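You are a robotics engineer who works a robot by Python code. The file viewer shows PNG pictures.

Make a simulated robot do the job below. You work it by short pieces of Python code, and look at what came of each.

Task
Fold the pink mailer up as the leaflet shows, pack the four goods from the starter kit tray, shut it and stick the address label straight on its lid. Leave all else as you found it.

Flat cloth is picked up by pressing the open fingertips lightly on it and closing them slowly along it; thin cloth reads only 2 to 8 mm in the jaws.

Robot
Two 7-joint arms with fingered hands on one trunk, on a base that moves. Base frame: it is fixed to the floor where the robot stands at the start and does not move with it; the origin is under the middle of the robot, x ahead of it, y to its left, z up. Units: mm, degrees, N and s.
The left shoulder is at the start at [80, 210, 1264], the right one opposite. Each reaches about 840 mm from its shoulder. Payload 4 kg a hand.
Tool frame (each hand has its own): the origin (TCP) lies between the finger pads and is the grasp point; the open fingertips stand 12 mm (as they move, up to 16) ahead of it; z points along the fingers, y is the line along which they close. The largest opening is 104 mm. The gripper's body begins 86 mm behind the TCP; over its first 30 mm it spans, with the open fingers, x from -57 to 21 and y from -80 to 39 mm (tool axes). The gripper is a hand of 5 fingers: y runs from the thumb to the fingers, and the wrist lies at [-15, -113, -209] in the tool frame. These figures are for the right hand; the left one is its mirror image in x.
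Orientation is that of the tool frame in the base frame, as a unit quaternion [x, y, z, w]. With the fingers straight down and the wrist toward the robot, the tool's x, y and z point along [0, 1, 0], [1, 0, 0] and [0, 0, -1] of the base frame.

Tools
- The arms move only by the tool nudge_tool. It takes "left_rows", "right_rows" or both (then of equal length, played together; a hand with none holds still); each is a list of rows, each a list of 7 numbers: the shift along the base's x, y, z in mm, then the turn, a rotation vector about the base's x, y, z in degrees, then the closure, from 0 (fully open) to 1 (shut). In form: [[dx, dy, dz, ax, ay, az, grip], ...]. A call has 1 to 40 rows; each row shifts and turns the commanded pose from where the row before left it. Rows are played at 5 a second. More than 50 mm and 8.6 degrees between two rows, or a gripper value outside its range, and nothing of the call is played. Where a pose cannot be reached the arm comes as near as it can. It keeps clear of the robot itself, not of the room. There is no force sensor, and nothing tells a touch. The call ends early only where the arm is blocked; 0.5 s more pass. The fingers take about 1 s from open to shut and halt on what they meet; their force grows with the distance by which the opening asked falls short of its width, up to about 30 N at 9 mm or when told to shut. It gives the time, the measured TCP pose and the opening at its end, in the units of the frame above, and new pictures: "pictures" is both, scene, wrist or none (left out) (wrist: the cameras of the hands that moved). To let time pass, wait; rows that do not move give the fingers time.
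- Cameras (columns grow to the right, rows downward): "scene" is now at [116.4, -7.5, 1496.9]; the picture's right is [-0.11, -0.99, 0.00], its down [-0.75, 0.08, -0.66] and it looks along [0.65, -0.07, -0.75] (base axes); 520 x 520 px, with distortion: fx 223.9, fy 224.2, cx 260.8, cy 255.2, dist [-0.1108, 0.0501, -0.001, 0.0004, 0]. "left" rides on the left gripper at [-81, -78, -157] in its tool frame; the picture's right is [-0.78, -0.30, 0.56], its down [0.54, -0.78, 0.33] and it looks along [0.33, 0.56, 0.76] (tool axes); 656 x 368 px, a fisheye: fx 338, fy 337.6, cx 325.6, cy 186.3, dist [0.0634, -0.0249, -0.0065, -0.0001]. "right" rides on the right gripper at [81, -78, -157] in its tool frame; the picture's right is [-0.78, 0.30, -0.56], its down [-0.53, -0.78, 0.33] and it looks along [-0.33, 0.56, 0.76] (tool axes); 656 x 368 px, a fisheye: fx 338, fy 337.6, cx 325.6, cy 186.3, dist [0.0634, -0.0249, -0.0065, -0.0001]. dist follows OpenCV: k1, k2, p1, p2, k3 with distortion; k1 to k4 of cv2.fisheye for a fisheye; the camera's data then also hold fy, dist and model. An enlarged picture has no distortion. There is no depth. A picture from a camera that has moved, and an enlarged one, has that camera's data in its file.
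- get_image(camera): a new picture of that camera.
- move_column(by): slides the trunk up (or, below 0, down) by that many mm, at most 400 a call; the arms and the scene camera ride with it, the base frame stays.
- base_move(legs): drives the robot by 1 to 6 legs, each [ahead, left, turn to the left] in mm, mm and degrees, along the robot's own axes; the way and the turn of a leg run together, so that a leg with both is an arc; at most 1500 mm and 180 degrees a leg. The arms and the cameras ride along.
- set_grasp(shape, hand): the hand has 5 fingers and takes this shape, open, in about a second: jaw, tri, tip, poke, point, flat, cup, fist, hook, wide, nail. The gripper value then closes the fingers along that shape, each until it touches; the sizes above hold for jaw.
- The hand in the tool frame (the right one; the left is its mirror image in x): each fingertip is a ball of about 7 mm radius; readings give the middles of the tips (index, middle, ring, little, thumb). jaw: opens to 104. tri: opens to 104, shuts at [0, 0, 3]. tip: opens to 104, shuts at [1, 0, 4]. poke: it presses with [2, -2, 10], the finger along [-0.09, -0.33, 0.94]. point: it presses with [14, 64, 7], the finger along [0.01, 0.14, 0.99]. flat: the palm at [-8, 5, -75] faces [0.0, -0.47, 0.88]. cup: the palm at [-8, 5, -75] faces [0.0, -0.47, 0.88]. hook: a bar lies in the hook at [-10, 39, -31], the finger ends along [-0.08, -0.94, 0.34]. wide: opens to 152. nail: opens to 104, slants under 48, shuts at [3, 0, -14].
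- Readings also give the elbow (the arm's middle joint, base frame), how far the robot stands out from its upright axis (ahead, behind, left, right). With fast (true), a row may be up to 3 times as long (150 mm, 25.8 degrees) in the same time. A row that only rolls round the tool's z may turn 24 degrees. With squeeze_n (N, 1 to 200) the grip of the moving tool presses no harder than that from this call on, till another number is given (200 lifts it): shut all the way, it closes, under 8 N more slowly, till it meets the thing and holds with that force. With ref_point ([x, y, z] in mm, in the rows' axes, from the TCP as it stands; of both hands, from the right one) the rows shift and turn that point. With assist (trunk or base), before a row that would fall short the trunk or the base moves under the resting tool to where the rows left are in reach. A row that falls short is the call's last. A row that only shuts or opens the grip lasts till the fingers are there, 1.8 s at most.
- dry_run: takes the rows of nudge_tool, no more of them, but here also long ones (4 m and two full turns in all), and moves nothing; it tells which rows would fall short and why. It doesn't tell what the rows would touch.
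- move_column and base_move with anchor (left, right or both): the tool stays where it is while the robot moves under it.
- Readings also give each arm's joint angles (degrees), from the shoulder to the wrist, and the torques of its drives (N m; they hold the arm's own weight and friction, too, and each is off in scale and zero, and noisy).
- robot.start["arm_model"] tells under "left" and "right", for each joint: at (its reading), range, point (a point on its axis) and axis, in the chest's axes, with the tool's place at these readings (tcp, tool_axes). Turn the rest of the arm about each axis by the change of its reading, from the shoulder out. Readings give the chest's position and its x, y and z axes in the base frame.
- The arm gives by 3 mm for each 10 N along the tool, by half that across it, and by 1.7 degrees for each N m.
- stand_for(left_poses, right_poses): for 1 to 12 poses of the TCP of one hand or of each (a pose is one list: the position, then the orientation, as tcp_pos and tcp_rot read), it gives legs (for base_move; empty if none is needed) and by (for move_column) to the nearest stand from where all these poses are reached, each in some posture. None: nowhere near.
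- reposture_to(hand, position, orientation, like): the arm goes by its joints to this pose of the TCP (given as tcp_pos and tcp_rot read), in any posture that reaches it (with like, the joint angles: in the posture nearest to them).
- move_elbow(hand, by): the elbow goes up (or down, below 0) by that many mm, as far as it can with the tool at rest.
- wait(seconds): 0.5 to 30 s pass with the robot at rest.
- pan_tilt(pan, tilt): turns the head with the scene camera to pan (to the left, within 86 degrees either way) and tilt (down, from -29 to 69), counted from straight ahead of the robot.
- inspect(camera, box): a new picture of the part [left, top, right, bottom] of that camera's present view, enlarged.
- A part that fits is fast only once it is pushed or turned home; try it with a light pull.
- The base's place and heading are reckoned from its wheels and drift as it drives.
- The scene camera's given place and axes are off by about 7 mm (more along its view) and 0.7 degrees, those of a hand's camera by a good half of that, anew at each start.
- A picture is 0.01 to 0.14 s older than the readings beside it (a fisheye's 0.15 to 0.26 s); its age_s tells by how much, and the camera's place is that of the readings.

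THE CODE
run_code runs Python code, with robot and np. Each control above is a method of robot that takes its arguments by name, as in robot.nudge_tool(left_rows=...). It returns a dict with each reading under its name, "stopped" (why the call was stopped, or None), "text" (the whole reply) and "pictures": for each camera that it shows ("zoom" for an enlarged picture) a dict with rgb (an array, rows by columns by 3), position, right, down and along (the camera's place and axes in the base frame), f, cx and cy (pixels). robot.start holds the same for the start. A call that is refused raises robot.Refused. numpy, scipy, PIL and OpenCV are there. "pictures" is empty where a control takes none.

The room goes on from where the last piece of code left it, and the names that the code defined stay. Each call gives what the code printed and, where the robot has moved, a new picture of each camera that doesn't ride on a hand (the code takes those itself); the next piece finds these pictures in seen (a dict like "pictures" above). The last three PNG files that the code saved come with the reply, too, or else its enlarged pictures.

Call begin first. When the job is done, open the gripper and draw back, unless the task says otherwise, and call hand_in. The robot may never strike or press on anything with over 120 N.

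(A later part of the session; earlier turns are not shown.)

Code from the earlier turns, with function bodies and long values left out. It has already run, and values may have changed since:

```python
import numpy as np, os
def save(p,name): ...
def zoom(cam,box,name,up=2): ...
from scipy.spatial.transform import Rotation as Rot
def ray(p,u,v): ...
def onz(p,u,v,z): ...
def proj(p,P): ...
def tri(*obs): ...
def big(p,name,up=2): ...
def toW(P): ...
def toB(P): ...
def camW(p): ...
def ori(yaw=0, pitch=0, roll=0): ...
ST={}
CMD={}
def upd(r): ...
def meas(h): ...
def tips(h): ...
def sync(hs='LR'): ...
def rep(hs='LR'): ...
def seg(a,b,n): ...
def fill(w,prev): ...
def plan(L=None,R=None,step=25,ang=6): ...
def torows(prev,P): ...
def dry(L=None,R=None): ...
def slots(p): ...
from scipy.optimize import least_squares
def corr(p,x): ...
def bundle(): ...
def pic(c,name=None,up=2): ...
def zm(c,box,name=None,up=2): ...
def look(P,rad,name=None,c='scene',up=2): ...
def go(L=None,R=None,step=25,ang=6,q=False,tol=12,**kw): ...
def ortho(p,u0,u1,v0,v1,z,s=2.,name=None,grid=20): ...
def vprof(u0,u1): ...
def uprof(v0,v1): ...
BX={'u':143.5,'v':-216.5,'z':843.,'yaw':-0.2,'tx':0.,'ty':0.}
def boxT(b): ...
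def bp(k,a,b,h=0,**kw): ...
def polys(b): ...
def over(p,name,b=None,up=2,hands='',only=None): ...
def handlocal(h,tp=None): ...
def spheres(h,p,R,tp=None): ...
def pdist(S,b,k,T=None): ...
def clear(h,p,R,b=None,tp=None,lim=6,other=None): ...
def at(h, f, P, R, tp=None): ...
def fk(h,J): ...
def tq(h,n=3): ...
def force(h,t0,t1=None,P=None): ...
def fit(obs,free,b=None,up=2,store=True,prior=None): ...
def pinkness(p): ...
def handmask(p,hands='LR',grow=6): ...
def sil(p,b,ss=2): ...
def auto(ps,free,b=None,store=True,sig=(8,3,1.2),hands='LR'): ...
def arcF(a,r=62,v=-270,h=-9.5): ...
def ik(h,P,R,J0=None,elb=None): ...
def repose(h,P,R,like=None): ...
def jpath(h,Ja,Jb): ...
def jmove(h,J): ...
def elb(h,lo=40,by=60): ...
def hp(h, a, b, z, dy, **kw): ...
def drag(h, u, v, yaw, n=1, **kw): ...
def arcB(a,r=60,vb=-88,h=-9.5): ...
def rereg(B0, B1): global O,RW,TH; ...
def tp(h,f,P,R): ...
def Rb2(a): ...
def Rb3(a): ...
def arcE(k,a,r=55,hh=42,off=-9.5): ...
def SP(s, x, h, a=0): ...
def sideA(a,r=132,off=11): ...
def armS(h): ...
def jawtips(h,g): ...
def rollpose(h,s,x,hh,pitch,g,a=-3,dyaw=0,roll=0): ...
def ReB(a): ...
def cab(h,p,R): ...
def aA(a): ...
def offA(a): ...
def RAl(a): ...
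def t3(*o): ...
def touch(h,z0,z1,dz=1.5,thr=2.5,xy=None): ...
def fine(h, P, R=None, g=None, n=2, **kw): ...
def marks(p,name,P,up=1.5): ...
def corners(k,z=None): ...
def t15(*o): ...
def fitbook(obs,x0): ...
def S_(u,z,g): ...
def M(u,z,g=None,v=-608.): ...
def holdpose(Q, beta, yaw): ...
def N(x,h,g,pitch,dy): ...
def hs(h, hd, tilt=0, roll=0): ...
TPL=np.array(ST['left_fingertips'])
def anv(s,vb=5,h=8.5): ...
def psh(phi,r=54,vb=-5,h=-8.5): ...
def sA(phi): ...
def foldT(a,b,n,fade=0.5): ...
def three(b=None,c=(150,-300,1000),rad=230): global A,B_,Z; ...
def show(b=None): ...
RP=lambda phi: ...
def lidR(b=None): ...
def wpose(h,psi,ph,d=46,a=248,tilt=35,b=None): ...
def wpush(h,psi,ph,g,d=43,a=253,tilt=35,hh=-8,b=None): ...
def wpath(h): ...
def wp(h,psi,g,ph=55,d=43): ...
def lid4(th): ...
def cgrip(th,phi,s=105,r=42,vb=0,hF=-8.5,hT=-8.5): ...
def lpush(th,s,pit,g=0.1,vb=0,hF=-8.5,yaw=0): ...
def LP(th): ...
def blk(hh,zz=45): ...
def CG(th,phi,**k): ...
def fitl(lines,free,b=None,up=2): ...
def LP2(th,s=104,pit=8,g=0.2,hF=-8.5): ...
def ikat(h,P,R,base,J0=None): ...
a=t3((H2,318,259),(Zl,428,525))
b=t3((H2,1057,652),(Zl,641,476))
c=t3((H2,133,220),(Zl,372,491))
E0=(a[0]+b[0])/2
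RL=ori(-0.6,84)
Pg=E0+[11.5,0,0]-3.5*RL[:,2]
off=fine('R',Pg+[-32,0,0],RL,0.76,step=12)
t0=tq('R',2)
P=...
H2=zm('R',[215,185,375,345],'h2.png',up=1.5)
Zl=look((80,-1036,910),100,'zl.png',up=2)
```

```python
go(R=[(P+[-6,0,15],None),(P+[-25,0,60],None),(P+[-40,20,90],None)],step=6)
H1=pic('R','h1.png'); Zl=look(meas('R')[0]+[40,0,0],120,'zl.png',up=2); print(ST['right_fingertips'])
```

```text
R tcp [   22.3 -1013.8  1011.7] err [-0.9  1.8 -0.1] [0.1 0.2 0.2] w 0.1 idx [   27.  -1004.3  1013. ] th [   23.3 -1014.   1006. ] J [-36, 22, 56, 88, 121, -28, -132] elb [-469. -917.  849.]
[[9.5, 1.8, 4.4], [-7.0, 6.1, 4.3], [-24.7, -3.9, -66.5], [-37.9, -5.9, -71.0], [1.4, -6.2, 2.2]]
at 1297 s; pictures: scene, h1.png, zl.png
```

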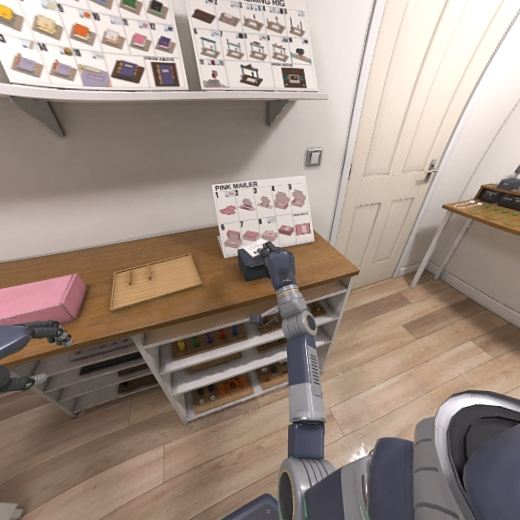

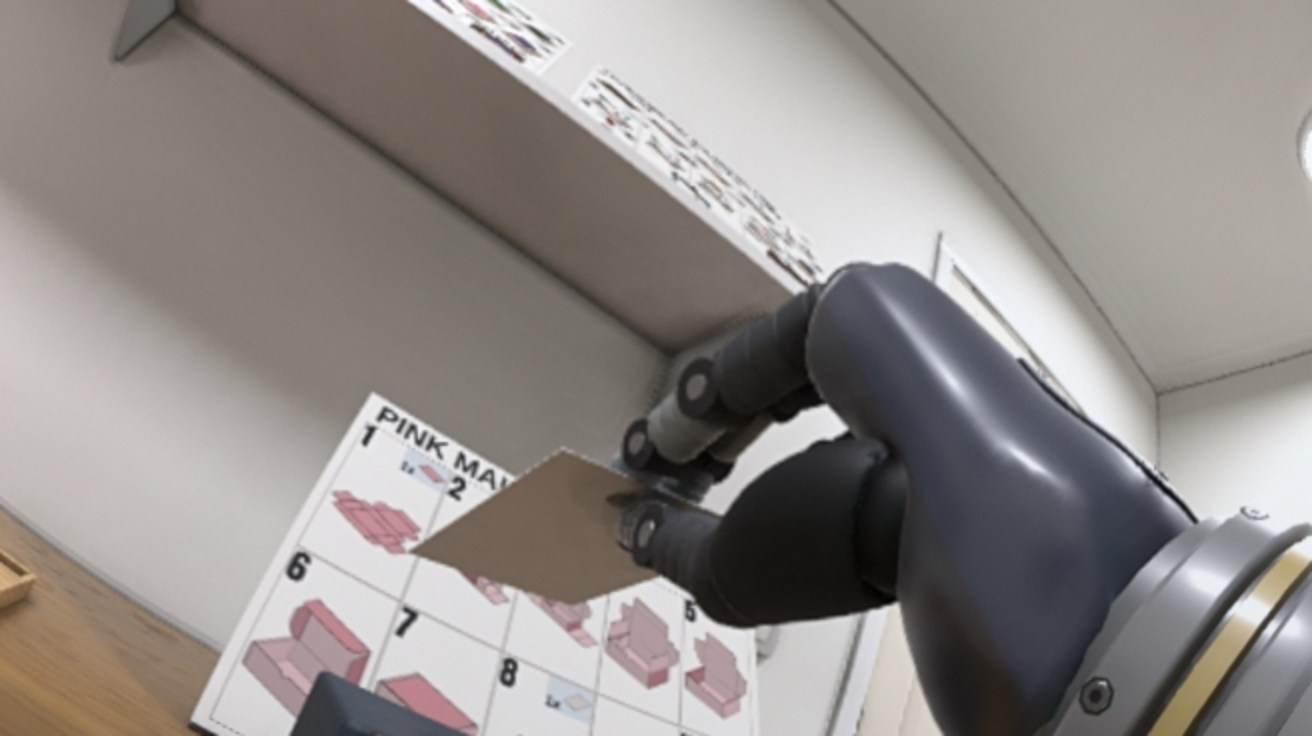

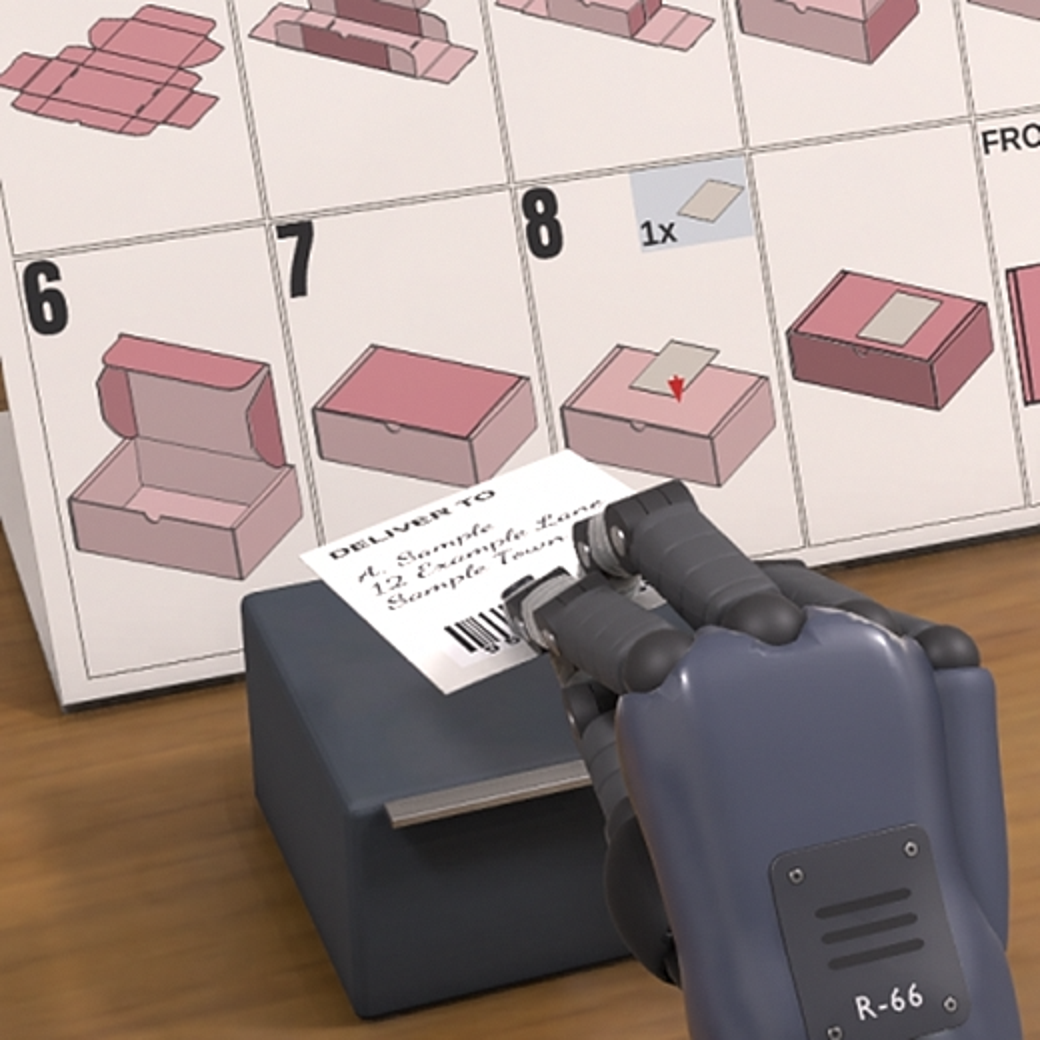

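```python
LC=np.array([[57,38,0],[57,-38,0],[-57,-38,0],[-57,38,0.]])  # far-left, far-right, near-right, near-left
def labfit(obs,c0,up=2):
    def res(x):
        C=x[:3]+LC@Rot.from_euler('xyz',x[3:],degrees=True).as_matrix().T
        return np.concatenate([(proj(p,C[i])[0]-(np.array([u,v])/up-.5))*np.linalg.norm(C[i]-p['position'])/p['f'] for p,i,u,v in obs])
    s=least_squares(res,np.r_[c0,0,0,0]); print('label',s.x.round(1),'res mm',np.abs(s.fun).max().round(1)); return s.x[:3],Rot.from_euler('xyz',s.x[3:],degrees=True).as_matrix()
def inhand(c,Rl,h='R'):
    p,R=meas(h); print('pinch in label',((p+3.3*R[:,2]-c)@Rl).round(1)); return (c-p)@R,R.T@Rl
c,Rl=labfit([(H1,0,410,552),(H1,1,572,604),(H1,3,561,448),(Zl,0,299,556),(Zl,1,568,448),(Zl,3,446,694)],meas('R')[0]+[45,0,0]); GL=inhand(c,Rl)
for i in range(3):
    upd(robot.wait(seconds=1)); print(ST['right_fingertips'][0],ST['right_fingertips'][1],ST['right_fingertips'][4])
H1=pic('R','h1.png')
```

```text
label [   70.6 -1013.1   998.5   -10.3    15.1     1.3] res mm 1.1
pinch in label [-46.8   0.1   0.8]
[9.8, 3.1, 4.0] [-7.3, 5.6, 4.0] [1.4, -6.2, 2.2]
[9.8, 3.1, 4.0] [-7.3, 5.6, 4.0] [1.4, -6.2, 2.2]
[9.8, 3.1, 4.0] [-7.3, 5.6, 4.0] [1.5, -5.6, 3.4]
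at 1300 s; pictures: scene, h1.png
```

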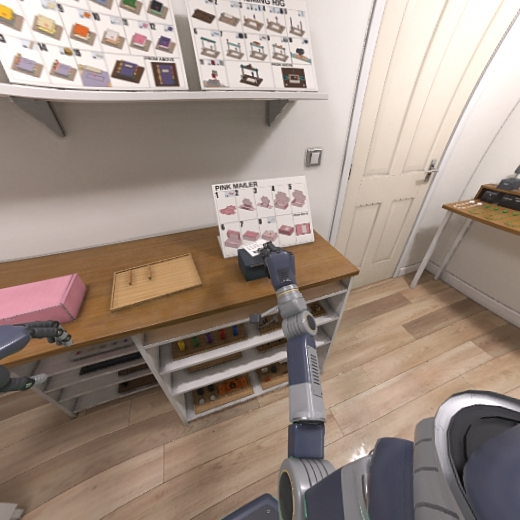

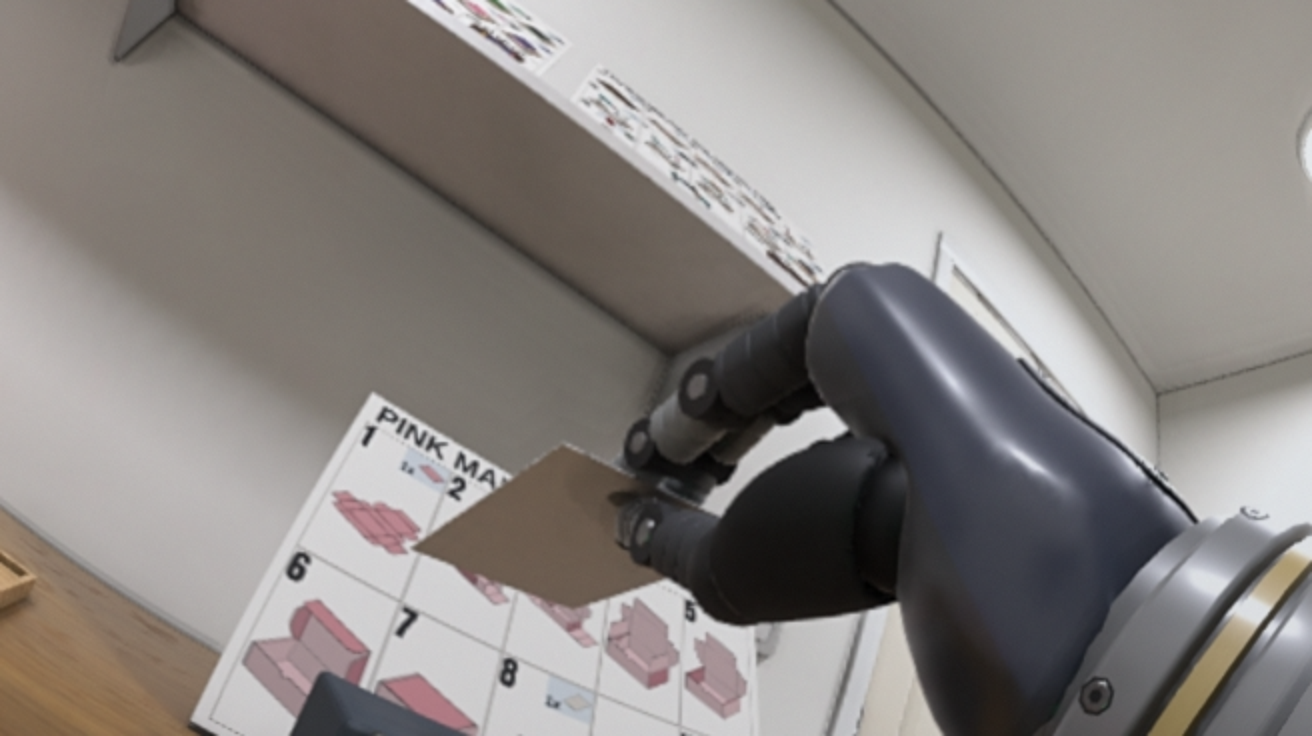

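```python
r=upd(robot.move_column(by=35)); sync()
r=upd(robot.base_move(legs=[[70,485,0]])); sync(); print(r['stopped']); c0=toW(ST['chest position']); print(c0); rep(); print(ST['right_fingertips'])
upd(robot.pan_tilt(pan=-5,tilt=38))
Z=look((175,-300,900),170); over(Z,'z.png',only=['F','lid','PL','PR','SL','SR']); H1=pic('R','h1.png')
```

```text
None
[-535.8 -291.  1163.1]
L tcp [ -72.2  -43.5 1028.1] err [0. 0. 0.] [0. 0. 0.] w 46.7 idx [ -50.   -64.4 1035. ] th [ -96.7  -28.7 1014.5] J [67, 44, -40, 118, 68, -89, -13] elb [-387.  100.  937.]
R tcp [  99.1 -539.  1045.8] err [0. 0. 0.] [0. 0. 0.] w 0.1 idx [ 103.4 -532.9 1049.2] th [ 100.8 -536.7 1039.2] J [-36, 22, 55, 89, 121, -28, -131] elb [-392. -437.  878.]
[[6.2, 3.8, 3.8], [-7.6, 3.8, 3.5], [-24.7, -3.9, -66.5], [-37.9, -5.9, -71.0], [2.4, -6.4, 2.3]]
at 1306 s; pictures: scene, z.png, h1.png
```

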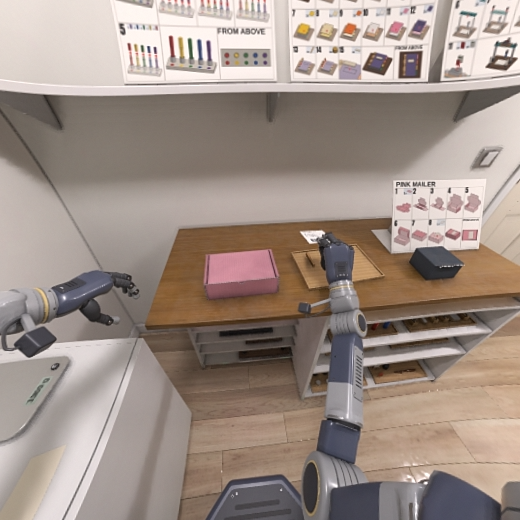

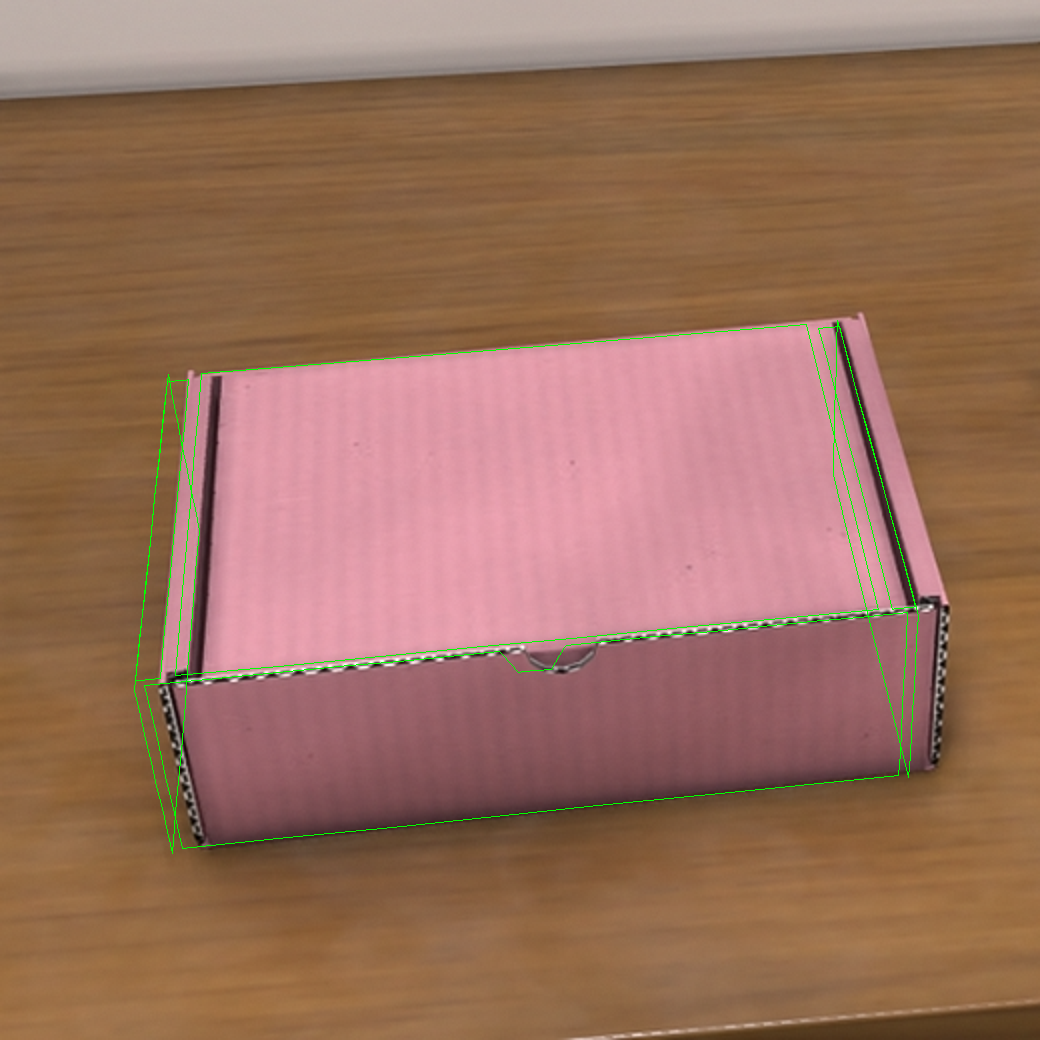

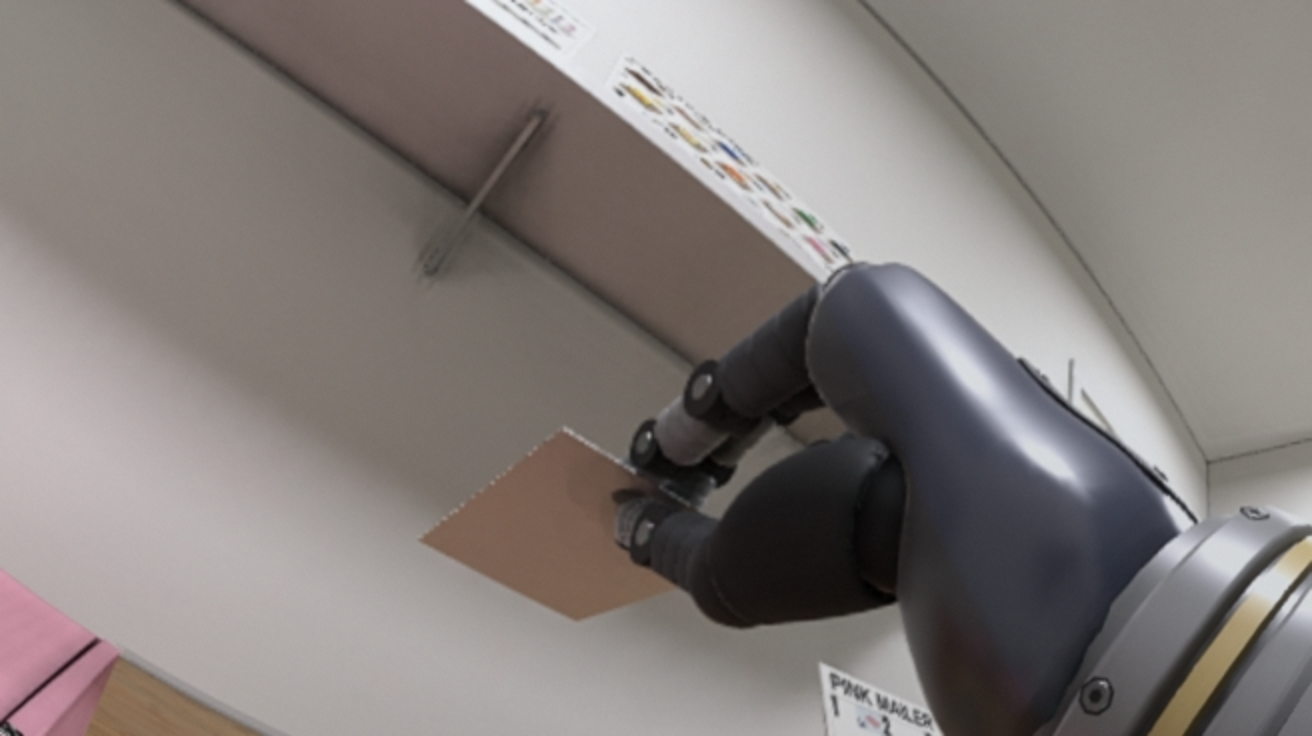

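```python
obs=[(Z,'SL',77,190.7,191,372),(Z,'SR',77,-190.7,860,315),(Z,'SL',-77,190.7,164,685),(Z,'SR',-77,-190.7,945,605),(Z,'F',-75.5,115,209,845),(Z,'F',-75.5,-115,927,771),(Z,'F',-139,0,560,670)]
b=fit(obs,['u','v','yaw'])
Pt=bp('floor',-47,-20,0); Pt[2]=945; Rt=ori(BX['yaw'],84); print(Pt)
dry(R=[(Pt+[-10,0,70],Rt),(Pt,Rt),(Pt+[-60,0,0],Rt)])
print(ik('R',Pt,Rt,J0=np.array([11,51,-95,67,112,73,-62.])),ik('R',Pt,Rt,J0=np.array(ST['right_joint angles'],float)))
```

```text
{'u': 175.3, 'v': -304.3, 'yaw': 1.5} res 3.0
[ 128.8 -325.5  945. ]
DRY: every row is in reach
(array([ 10.6,  50. , -95.2,  55.5, 101.1,  74.3, -47.2]), 0.0012384589959956776) (array([ -57.3,   60. ,  113.2,   55.5,   93.7,  -66.4, -168.8]), 0.07160808501239099)
at 1306 s; pictures: scene
```

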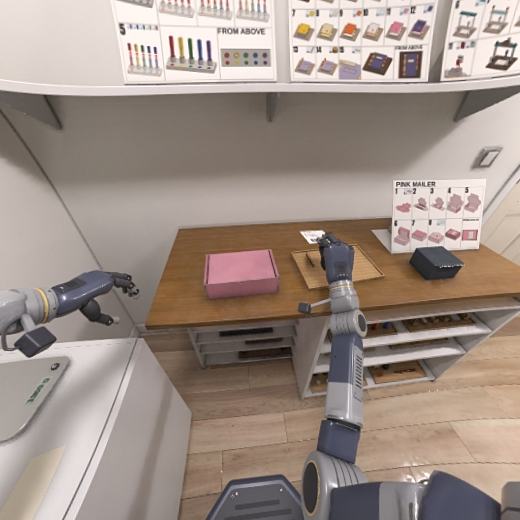

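```python
go(R=(Pt+[-5,0,55],Rt),step=15)
upd(robot.set_grasp(shape='point',hand='left')); CMD['L'][2]=0
RPL=ori(-52,18); Ptip=bp('floor',42,-20,0); Ptip[2]=925
print(clear('L',at('L',0,Ptip,RPL,TPL),RPL,tp=TPL,lim=3,other=spheres('R',Pt,Rt)),ik('L',at('L',0,Ptip,RPL,TPL),RPL))
go(L=[(at('L',0,Ptip+[-110,200,110],RPL,TPL),RPL,0.6),(at('L',0,Ptip+[-20,90,75],RPL,TPL),RPL,0.6)],step=20)
Z=look((170,-320,940),150,'z.png'); A=pic('L','a.png'); H1=pic('R','h1.png')
```

```text
R tcp [ 122.7 -328.9 1000.3] err [-1.2 -3.4  0.3] [-0.3  0.2  0.1] w 0.1 idx [ 127.6 -321.1 1004.1] th [ 126.1 -327.6  994.4] J [-66, 44, 82, 69, 127, -41, -170] elb [-394. -311.  949.]
lid:idx8:1 (array([ 11.7,  69. , -50.7,  34.5,  85.2, -50.3, -50. ]), 0.0028358211839265286)
L tcp [ 169.9 -179.9  980.8] err [-1.7 -3.3  1.4] [ 0.3  0.  -0.2] w 96.1 idx [ 195.5 -235.7 1000. ] th [ 167.4 -208.3 1015.3] J [23, 70, -41, 49, 77, -66, -45] elb [-203.   26. 1041.]
at 1316 s; pictures: scene, z.png, a.png, h1.png
```

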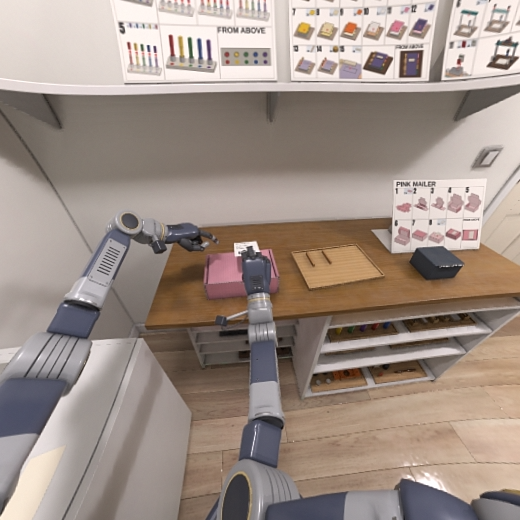

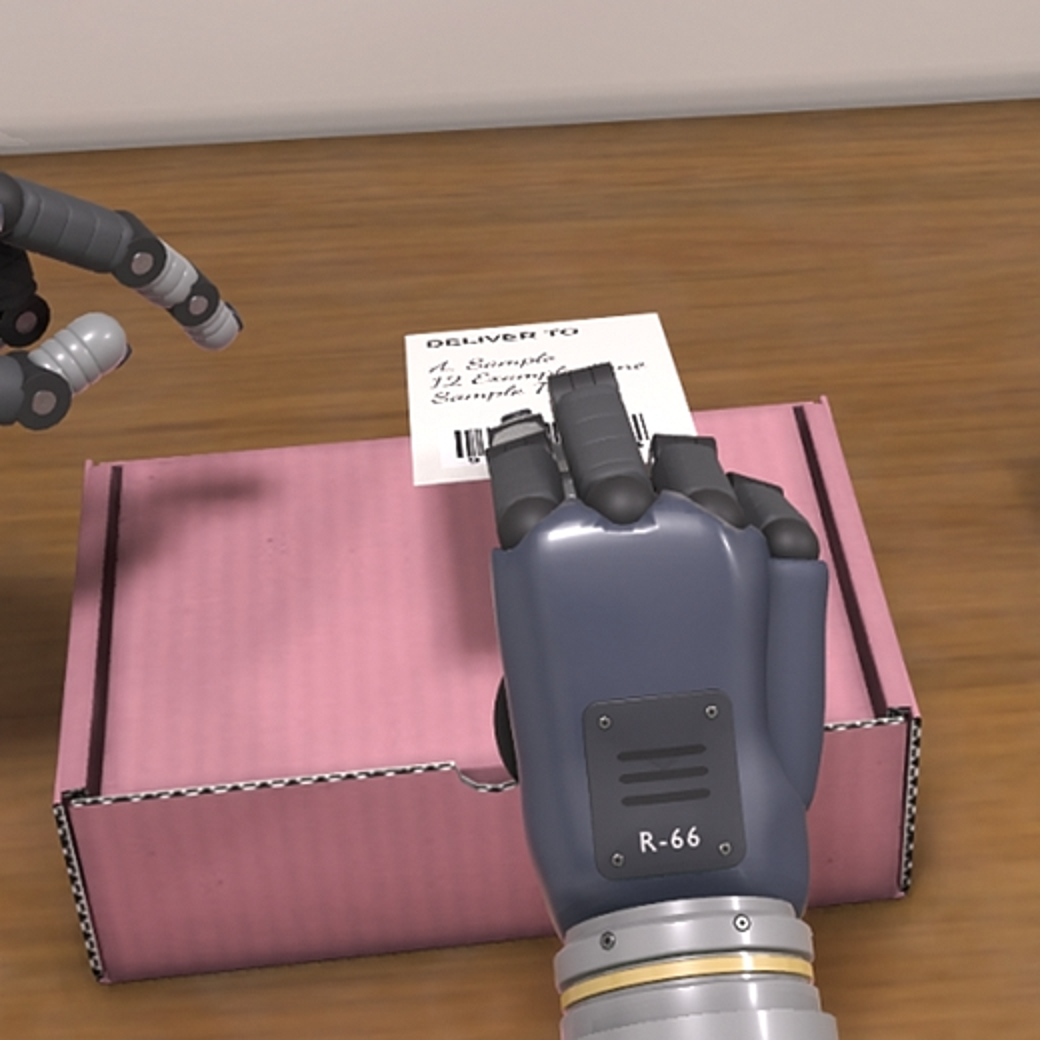

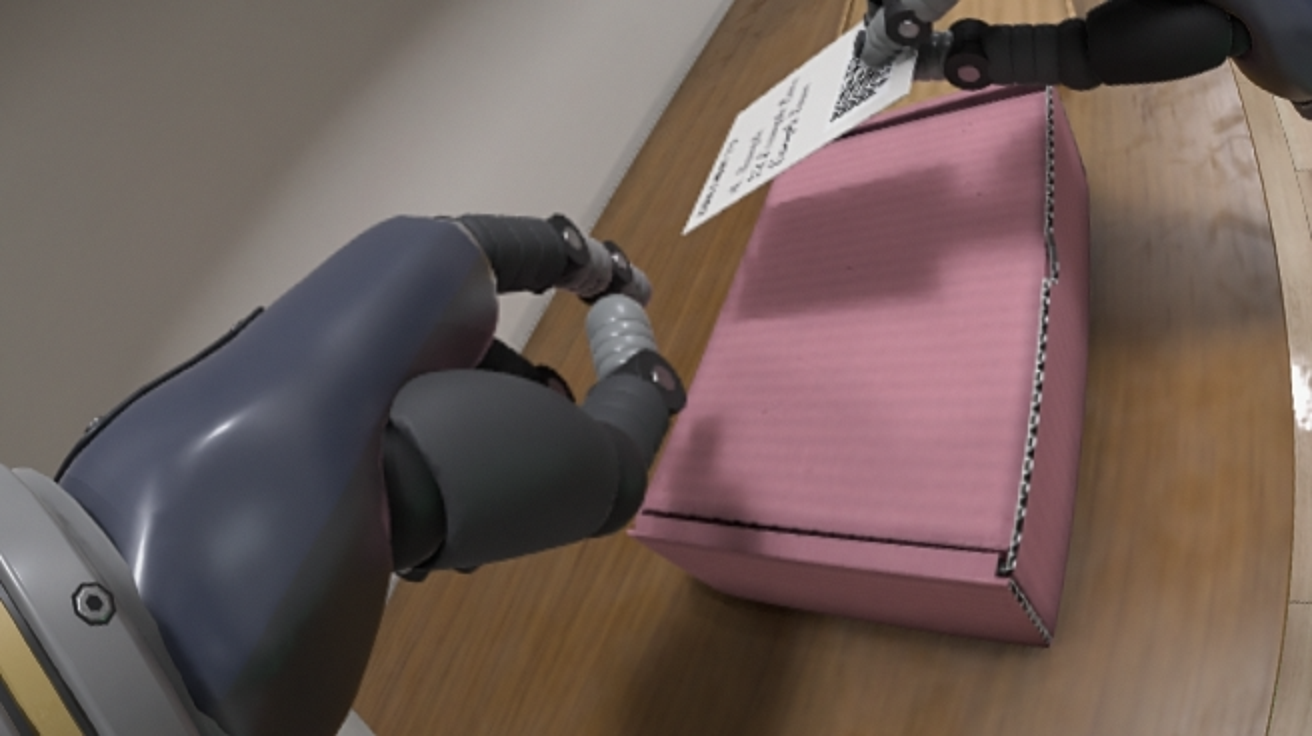

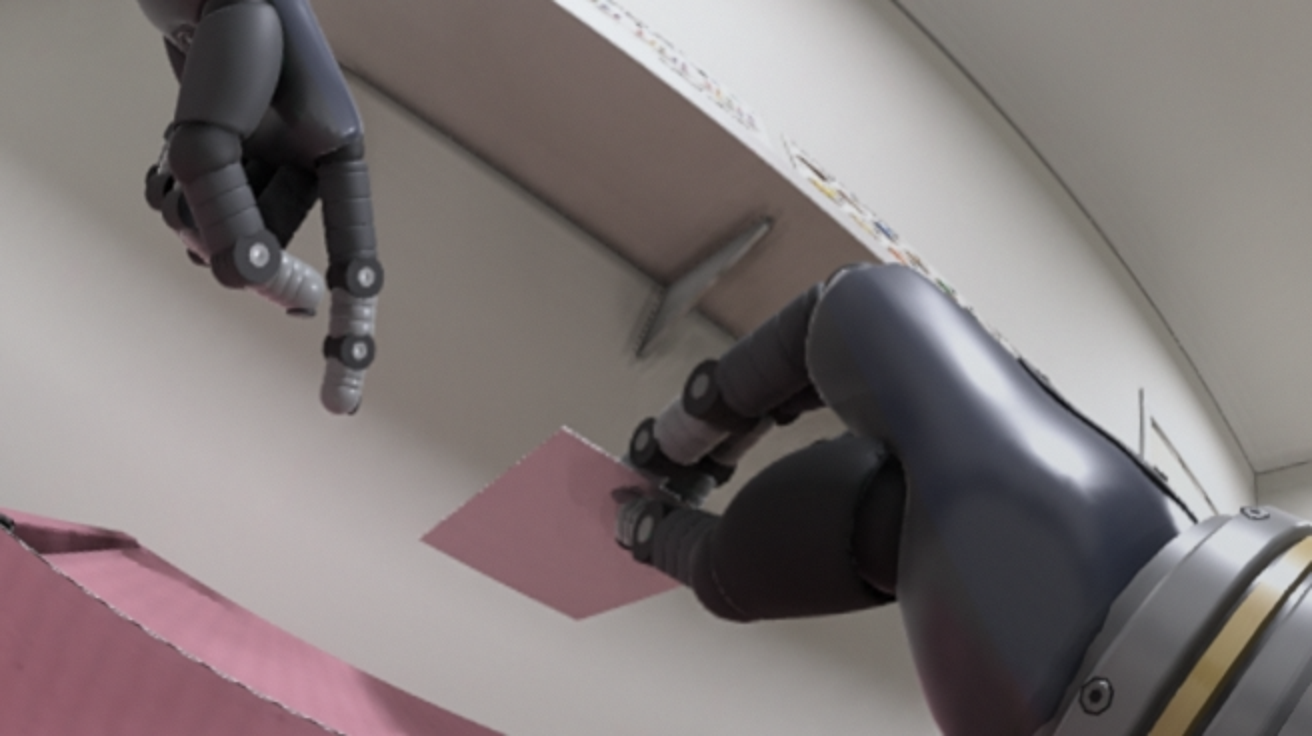

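```python
obs=[(Z,'SL',77,190.7,89,462),(Z,'SR',77,-190.7,824,398),(Z,'SL',-77,190.7,58,803),(Z,'SR',-77,-190.7,916,717),(Z,'F',-75.5,115,108,980),(Z,'F',-75.5,-115,898,896),(Z,'F',-139,0,498,787),
(A,'SL',77,190.7,630,532),(A,'SL',-77,190.7,1012,585),(A,'SL',-77,118,1049,641),(A,'F',-148.5,-115,1049,88)]
b=fit(obs,['u','v','yaw','z'],store=False); b=fit(obs,['u','v','yaw'])
c,Rl=labfit([(H1,0,420,539),(H1,1,577,620),(H1,3,564,427),(Z,0,405,335),(Z,1,657,312),(Z,3,414,485),(A,0,683,234),(A,1,737,115),(A,3,909,92)],meas('R')[0]+[45,0,-10]); GL=inhand(c,Rl)
print((c+LC@Rl.T).round(1))
# thumb outline from the left camera, in the vertical plane of the thumb
def onv(p,u,v,vv):
    o,d=ray(p,u/2-.5,v/2-.5); return o+d*(vv-o[1])/d[1]
p,R=meas('R')
for q in [(920,80),(965,90),(1010,84),(1080,88),(1130,84),(1200,72)]: print(((onv(A,*q,p[1])-p)@R).round(1))
```

```text
{'u': 176.3, 'v': -304.7, 'yaw': 1.6, 'z': 842.0} res 5.8
{'u': 175.5, 'v': -304.7, 'yaw': 1.5} res 6.9
label [ 169.6 -328.2  988.4   -0.7   14.8    1.6] res mm 1.5
pinch in label [-45.2   0.5   0.2]
[[ 223.5 -288.7  973.4]
 [ 225.9 -364.7  974.3]
 [ 115.7 -367.7 1003.4]
 [ 113.3 -291.8 1002.5]]
[ -0.  -15.9   3.1]
[  0.4 -25.4  -8.6]
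[  0.9 -29.  -23.4]
[  1.6 -38.5 -43.9]
[  2.1 -42.5 -59.7]
[  2.8 -45.1 -82.6]
at 1316 s; pictures: none, as the robot has not moved
```

```python
def place(dz,tilt=16.5,GL_=None):
    g=GL_ or GL; Rl=Rot.from_euler('xyz',[0,tilt,BX['yaw']],degrees=True).as_matrix(); E=bp('floor',57,-20,0); E[2]=917+dz
    c=E-Rl@np.array([57,0,0]); R=Rl@g[1].T; return c-R@g[0],R
P,R=place(10); print(P,Rot.from_matrix(R@CMD['R'][1].T).as_rotvec(degrees=True).round(1))
if dry(R=[(P,R),place(0),(place(0)[0]+[-50,0,5],R)]):
    offR=fine('R',P,R,step=8); print(offR); rep('R')
    Ptip=bp('floor',49,-20,0); Ptip[2]=927
    go(L=(at('L',0,Ptip+[-5,45,45],RPL,TPL),RPL),step=15)
    Z=look((170,-320,930),150,'z.png'); A=pic('L','a.png'); H1=pic('R','h1.png')
```

```text
[ 131.8 -325.4  956.6] [0.5 2.  0. ]
DRY: every row is in reach
[-1.8  4.1  0.6]
R tcp [ 130.4 -325.1  956.5] err [ 0.3 -3.8 -0.8] [-0.1  0.2  0.2] w 0.1 idx [ 135.4 -317.2  960.2] th [ 133.6 -323.6  950.5] J [-64, 45, 86, 62, 126, -46, -172] elb [-384. -311.  953.]
L tcp [ 194.8 -226.   953.1] err [ 1.  -4.3  1.7] [ 0.3  0.  -0.2] w 96.1 idx [ 220.4 -281.9  972.3] th [ 192.3 -254.5  987.6] J [15, 70, -40, 39, 76, -60, -48] elb [-187.  -13. 1048.]
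at 1322 s; pictures: scene, z.png, a.png, h1.png
```

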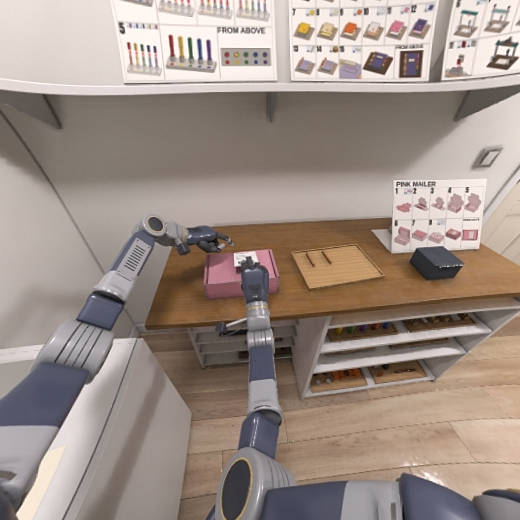

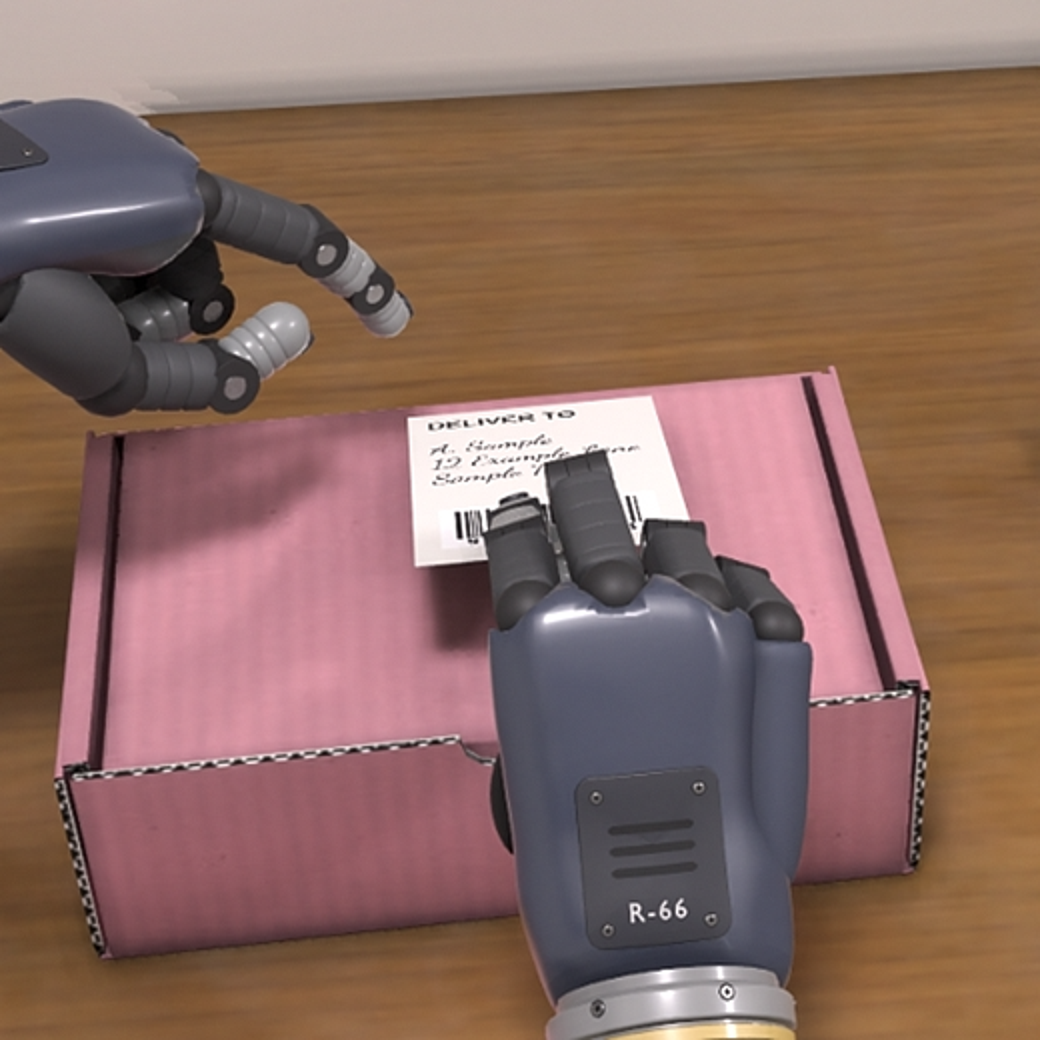

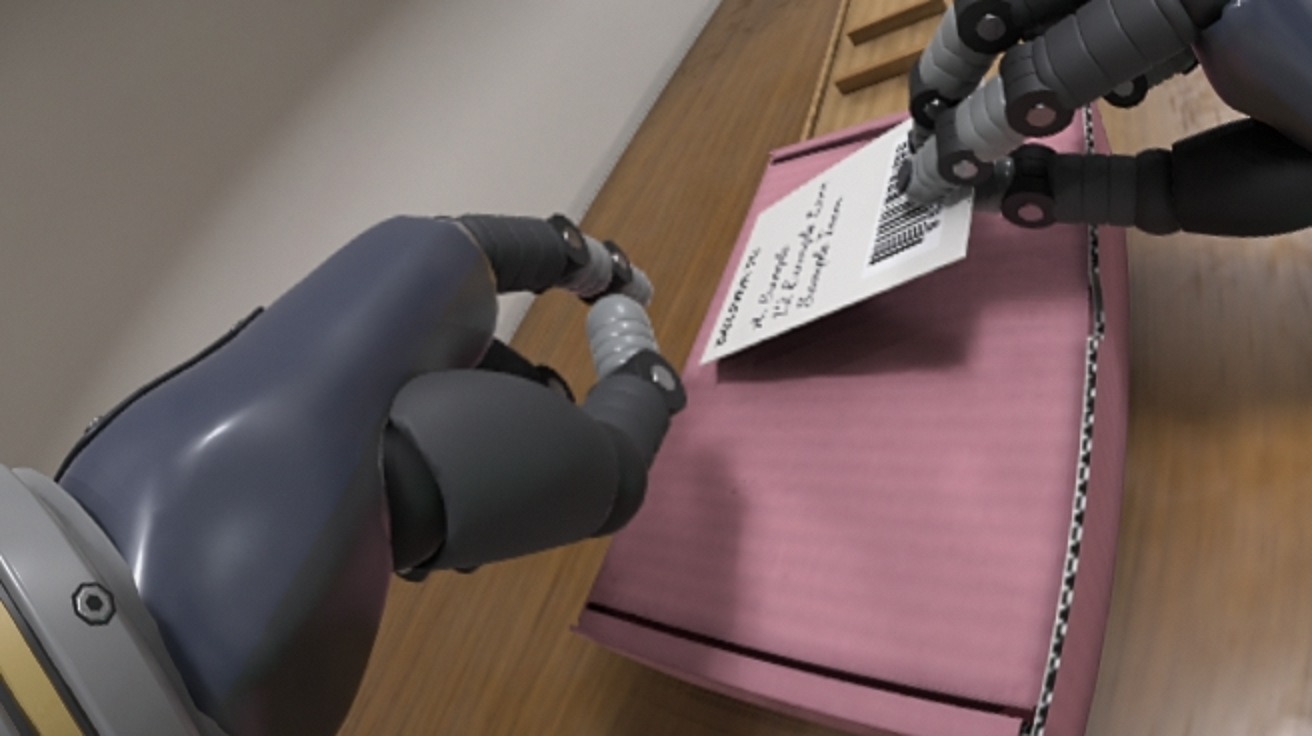

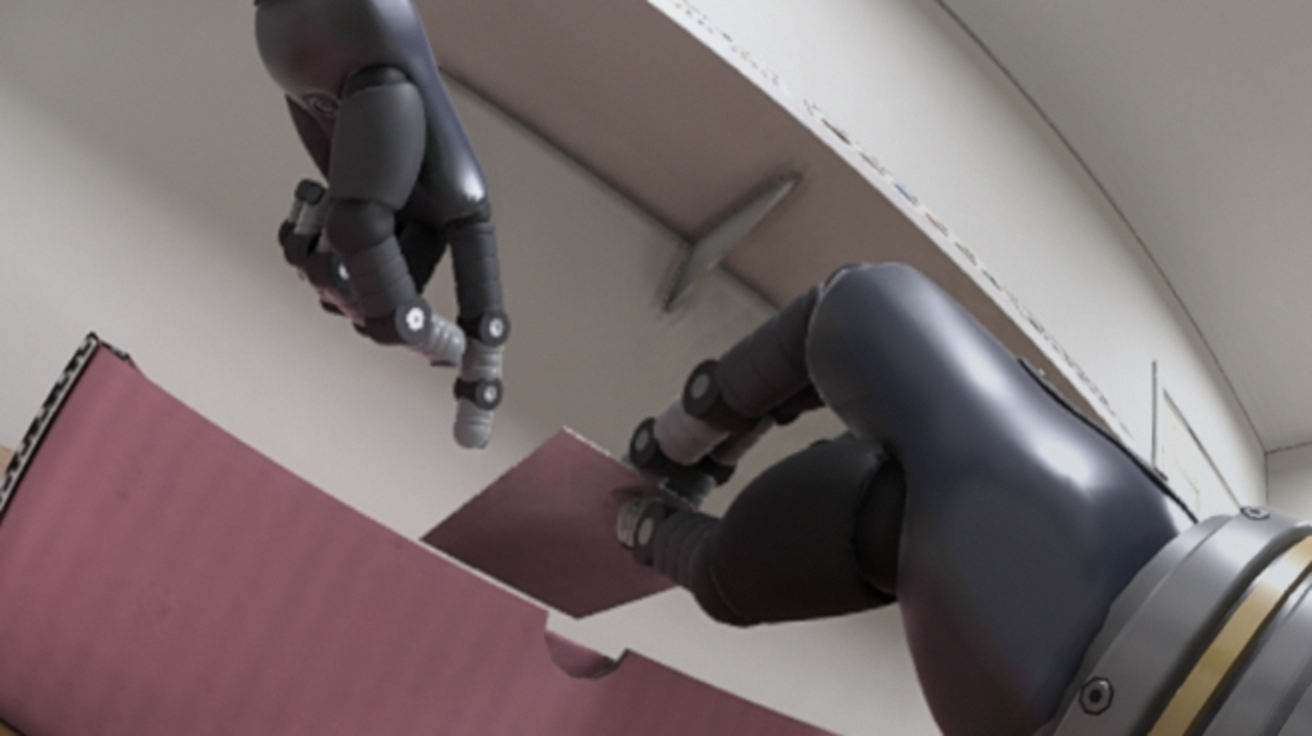

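```python
obs=[(Z,'SL',77,190.7,90,433),(Z,'SR',77,-190.7,831,368),(Z,'SL',-77,190.7,59,779),(Z,'SR',-77,-190.7,925,692),(Z,'F',-75.5,115,109,957),(Z,'F',-75.5,-115,907,873),
(A,'SL',77,190.7,573,628),(A,'SR',77,-190.7,772,152),(A,'F',-148.5,-115,1088,108),(A,'F',-148.5,10,1092,338),(H1,'SL',-77,190.7,95,336),(H1,'F',-148.5,10,548,610),(H1,'F',-148.5,-10,625,650)]
b=fit(obs,['u','v','yaw','z'],store=False)
c,Rl=labfit([(H1,0,422,539),(H1,1,579,618),(H1,3,565,427),(Z,0,407,417),(Z,1,651,395),(Z,3,415,567),(A,0,700,364),(A,1,759,215),(A,3,966,256)],meas('R')[0]+[45,0,-10]); GL=inhand(c,Rl)
T=boxT(b)['floor']; print(((c+LC@Rl.T-T[:3,3])@T[:3,:3]).round(1))
```

```text
{'u': 175.7, 'v': -304.8, 'yaw': 1.5, 'z': 842.1} res 16.0
label [ 175.2 -324.3  944.8   -0.3   16.5    1.7] res mm 1.8
pinch in label [-42.9   0.2  -0.9]
[[ 53.5  18.8  86.3]
 [ 53.9 -57.2  86.7]
 [-55.4 -57.7 119.1]
 [-55.8  18.3 118.8]]
at 1322 s; pictures: none, as the robot has not moved
```

```python
t0=tq('R',1); P=CMD['R'][0]+[3.3,-1,0]
go(R=[(P+[0,0,-5],None),(P+[0,0,-9],None),(P+[0,0,-12],None)],step=3); print(force('R',t0,tq('R',1)).round(1))
Ptip=bp('floor',48,-20,0); Ptip[2]=927
offL=fine('L',at('L',0,Ptip+[0,0,13],RPL,TPL),RPL,step=10); print(offL,tips('L')[0])
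Z=look((170,-320,930),150,'z.png'); A=pic('L','a.png'); H1=pic('R','h1.png')
```

```text
R tcp [ 134.6 -326.9  944. ] err [ 1.2 -4.6 -1.3] [-0.2  0.   0.2] w 0.1 idx [ 139.6 -319.1  947.8] th [ 136.3 -325.5  937.6] J [-62, 46, 87, 58, 124, -49, -173] elb [-376. -311.  954.]
[-0.1 -0.1  0.2]
[-0.   2.9 -1. ] [ 224.5 -322.1  938.4]
at 1329 s; pictures: scene, z.png, a.png, h1.png
```

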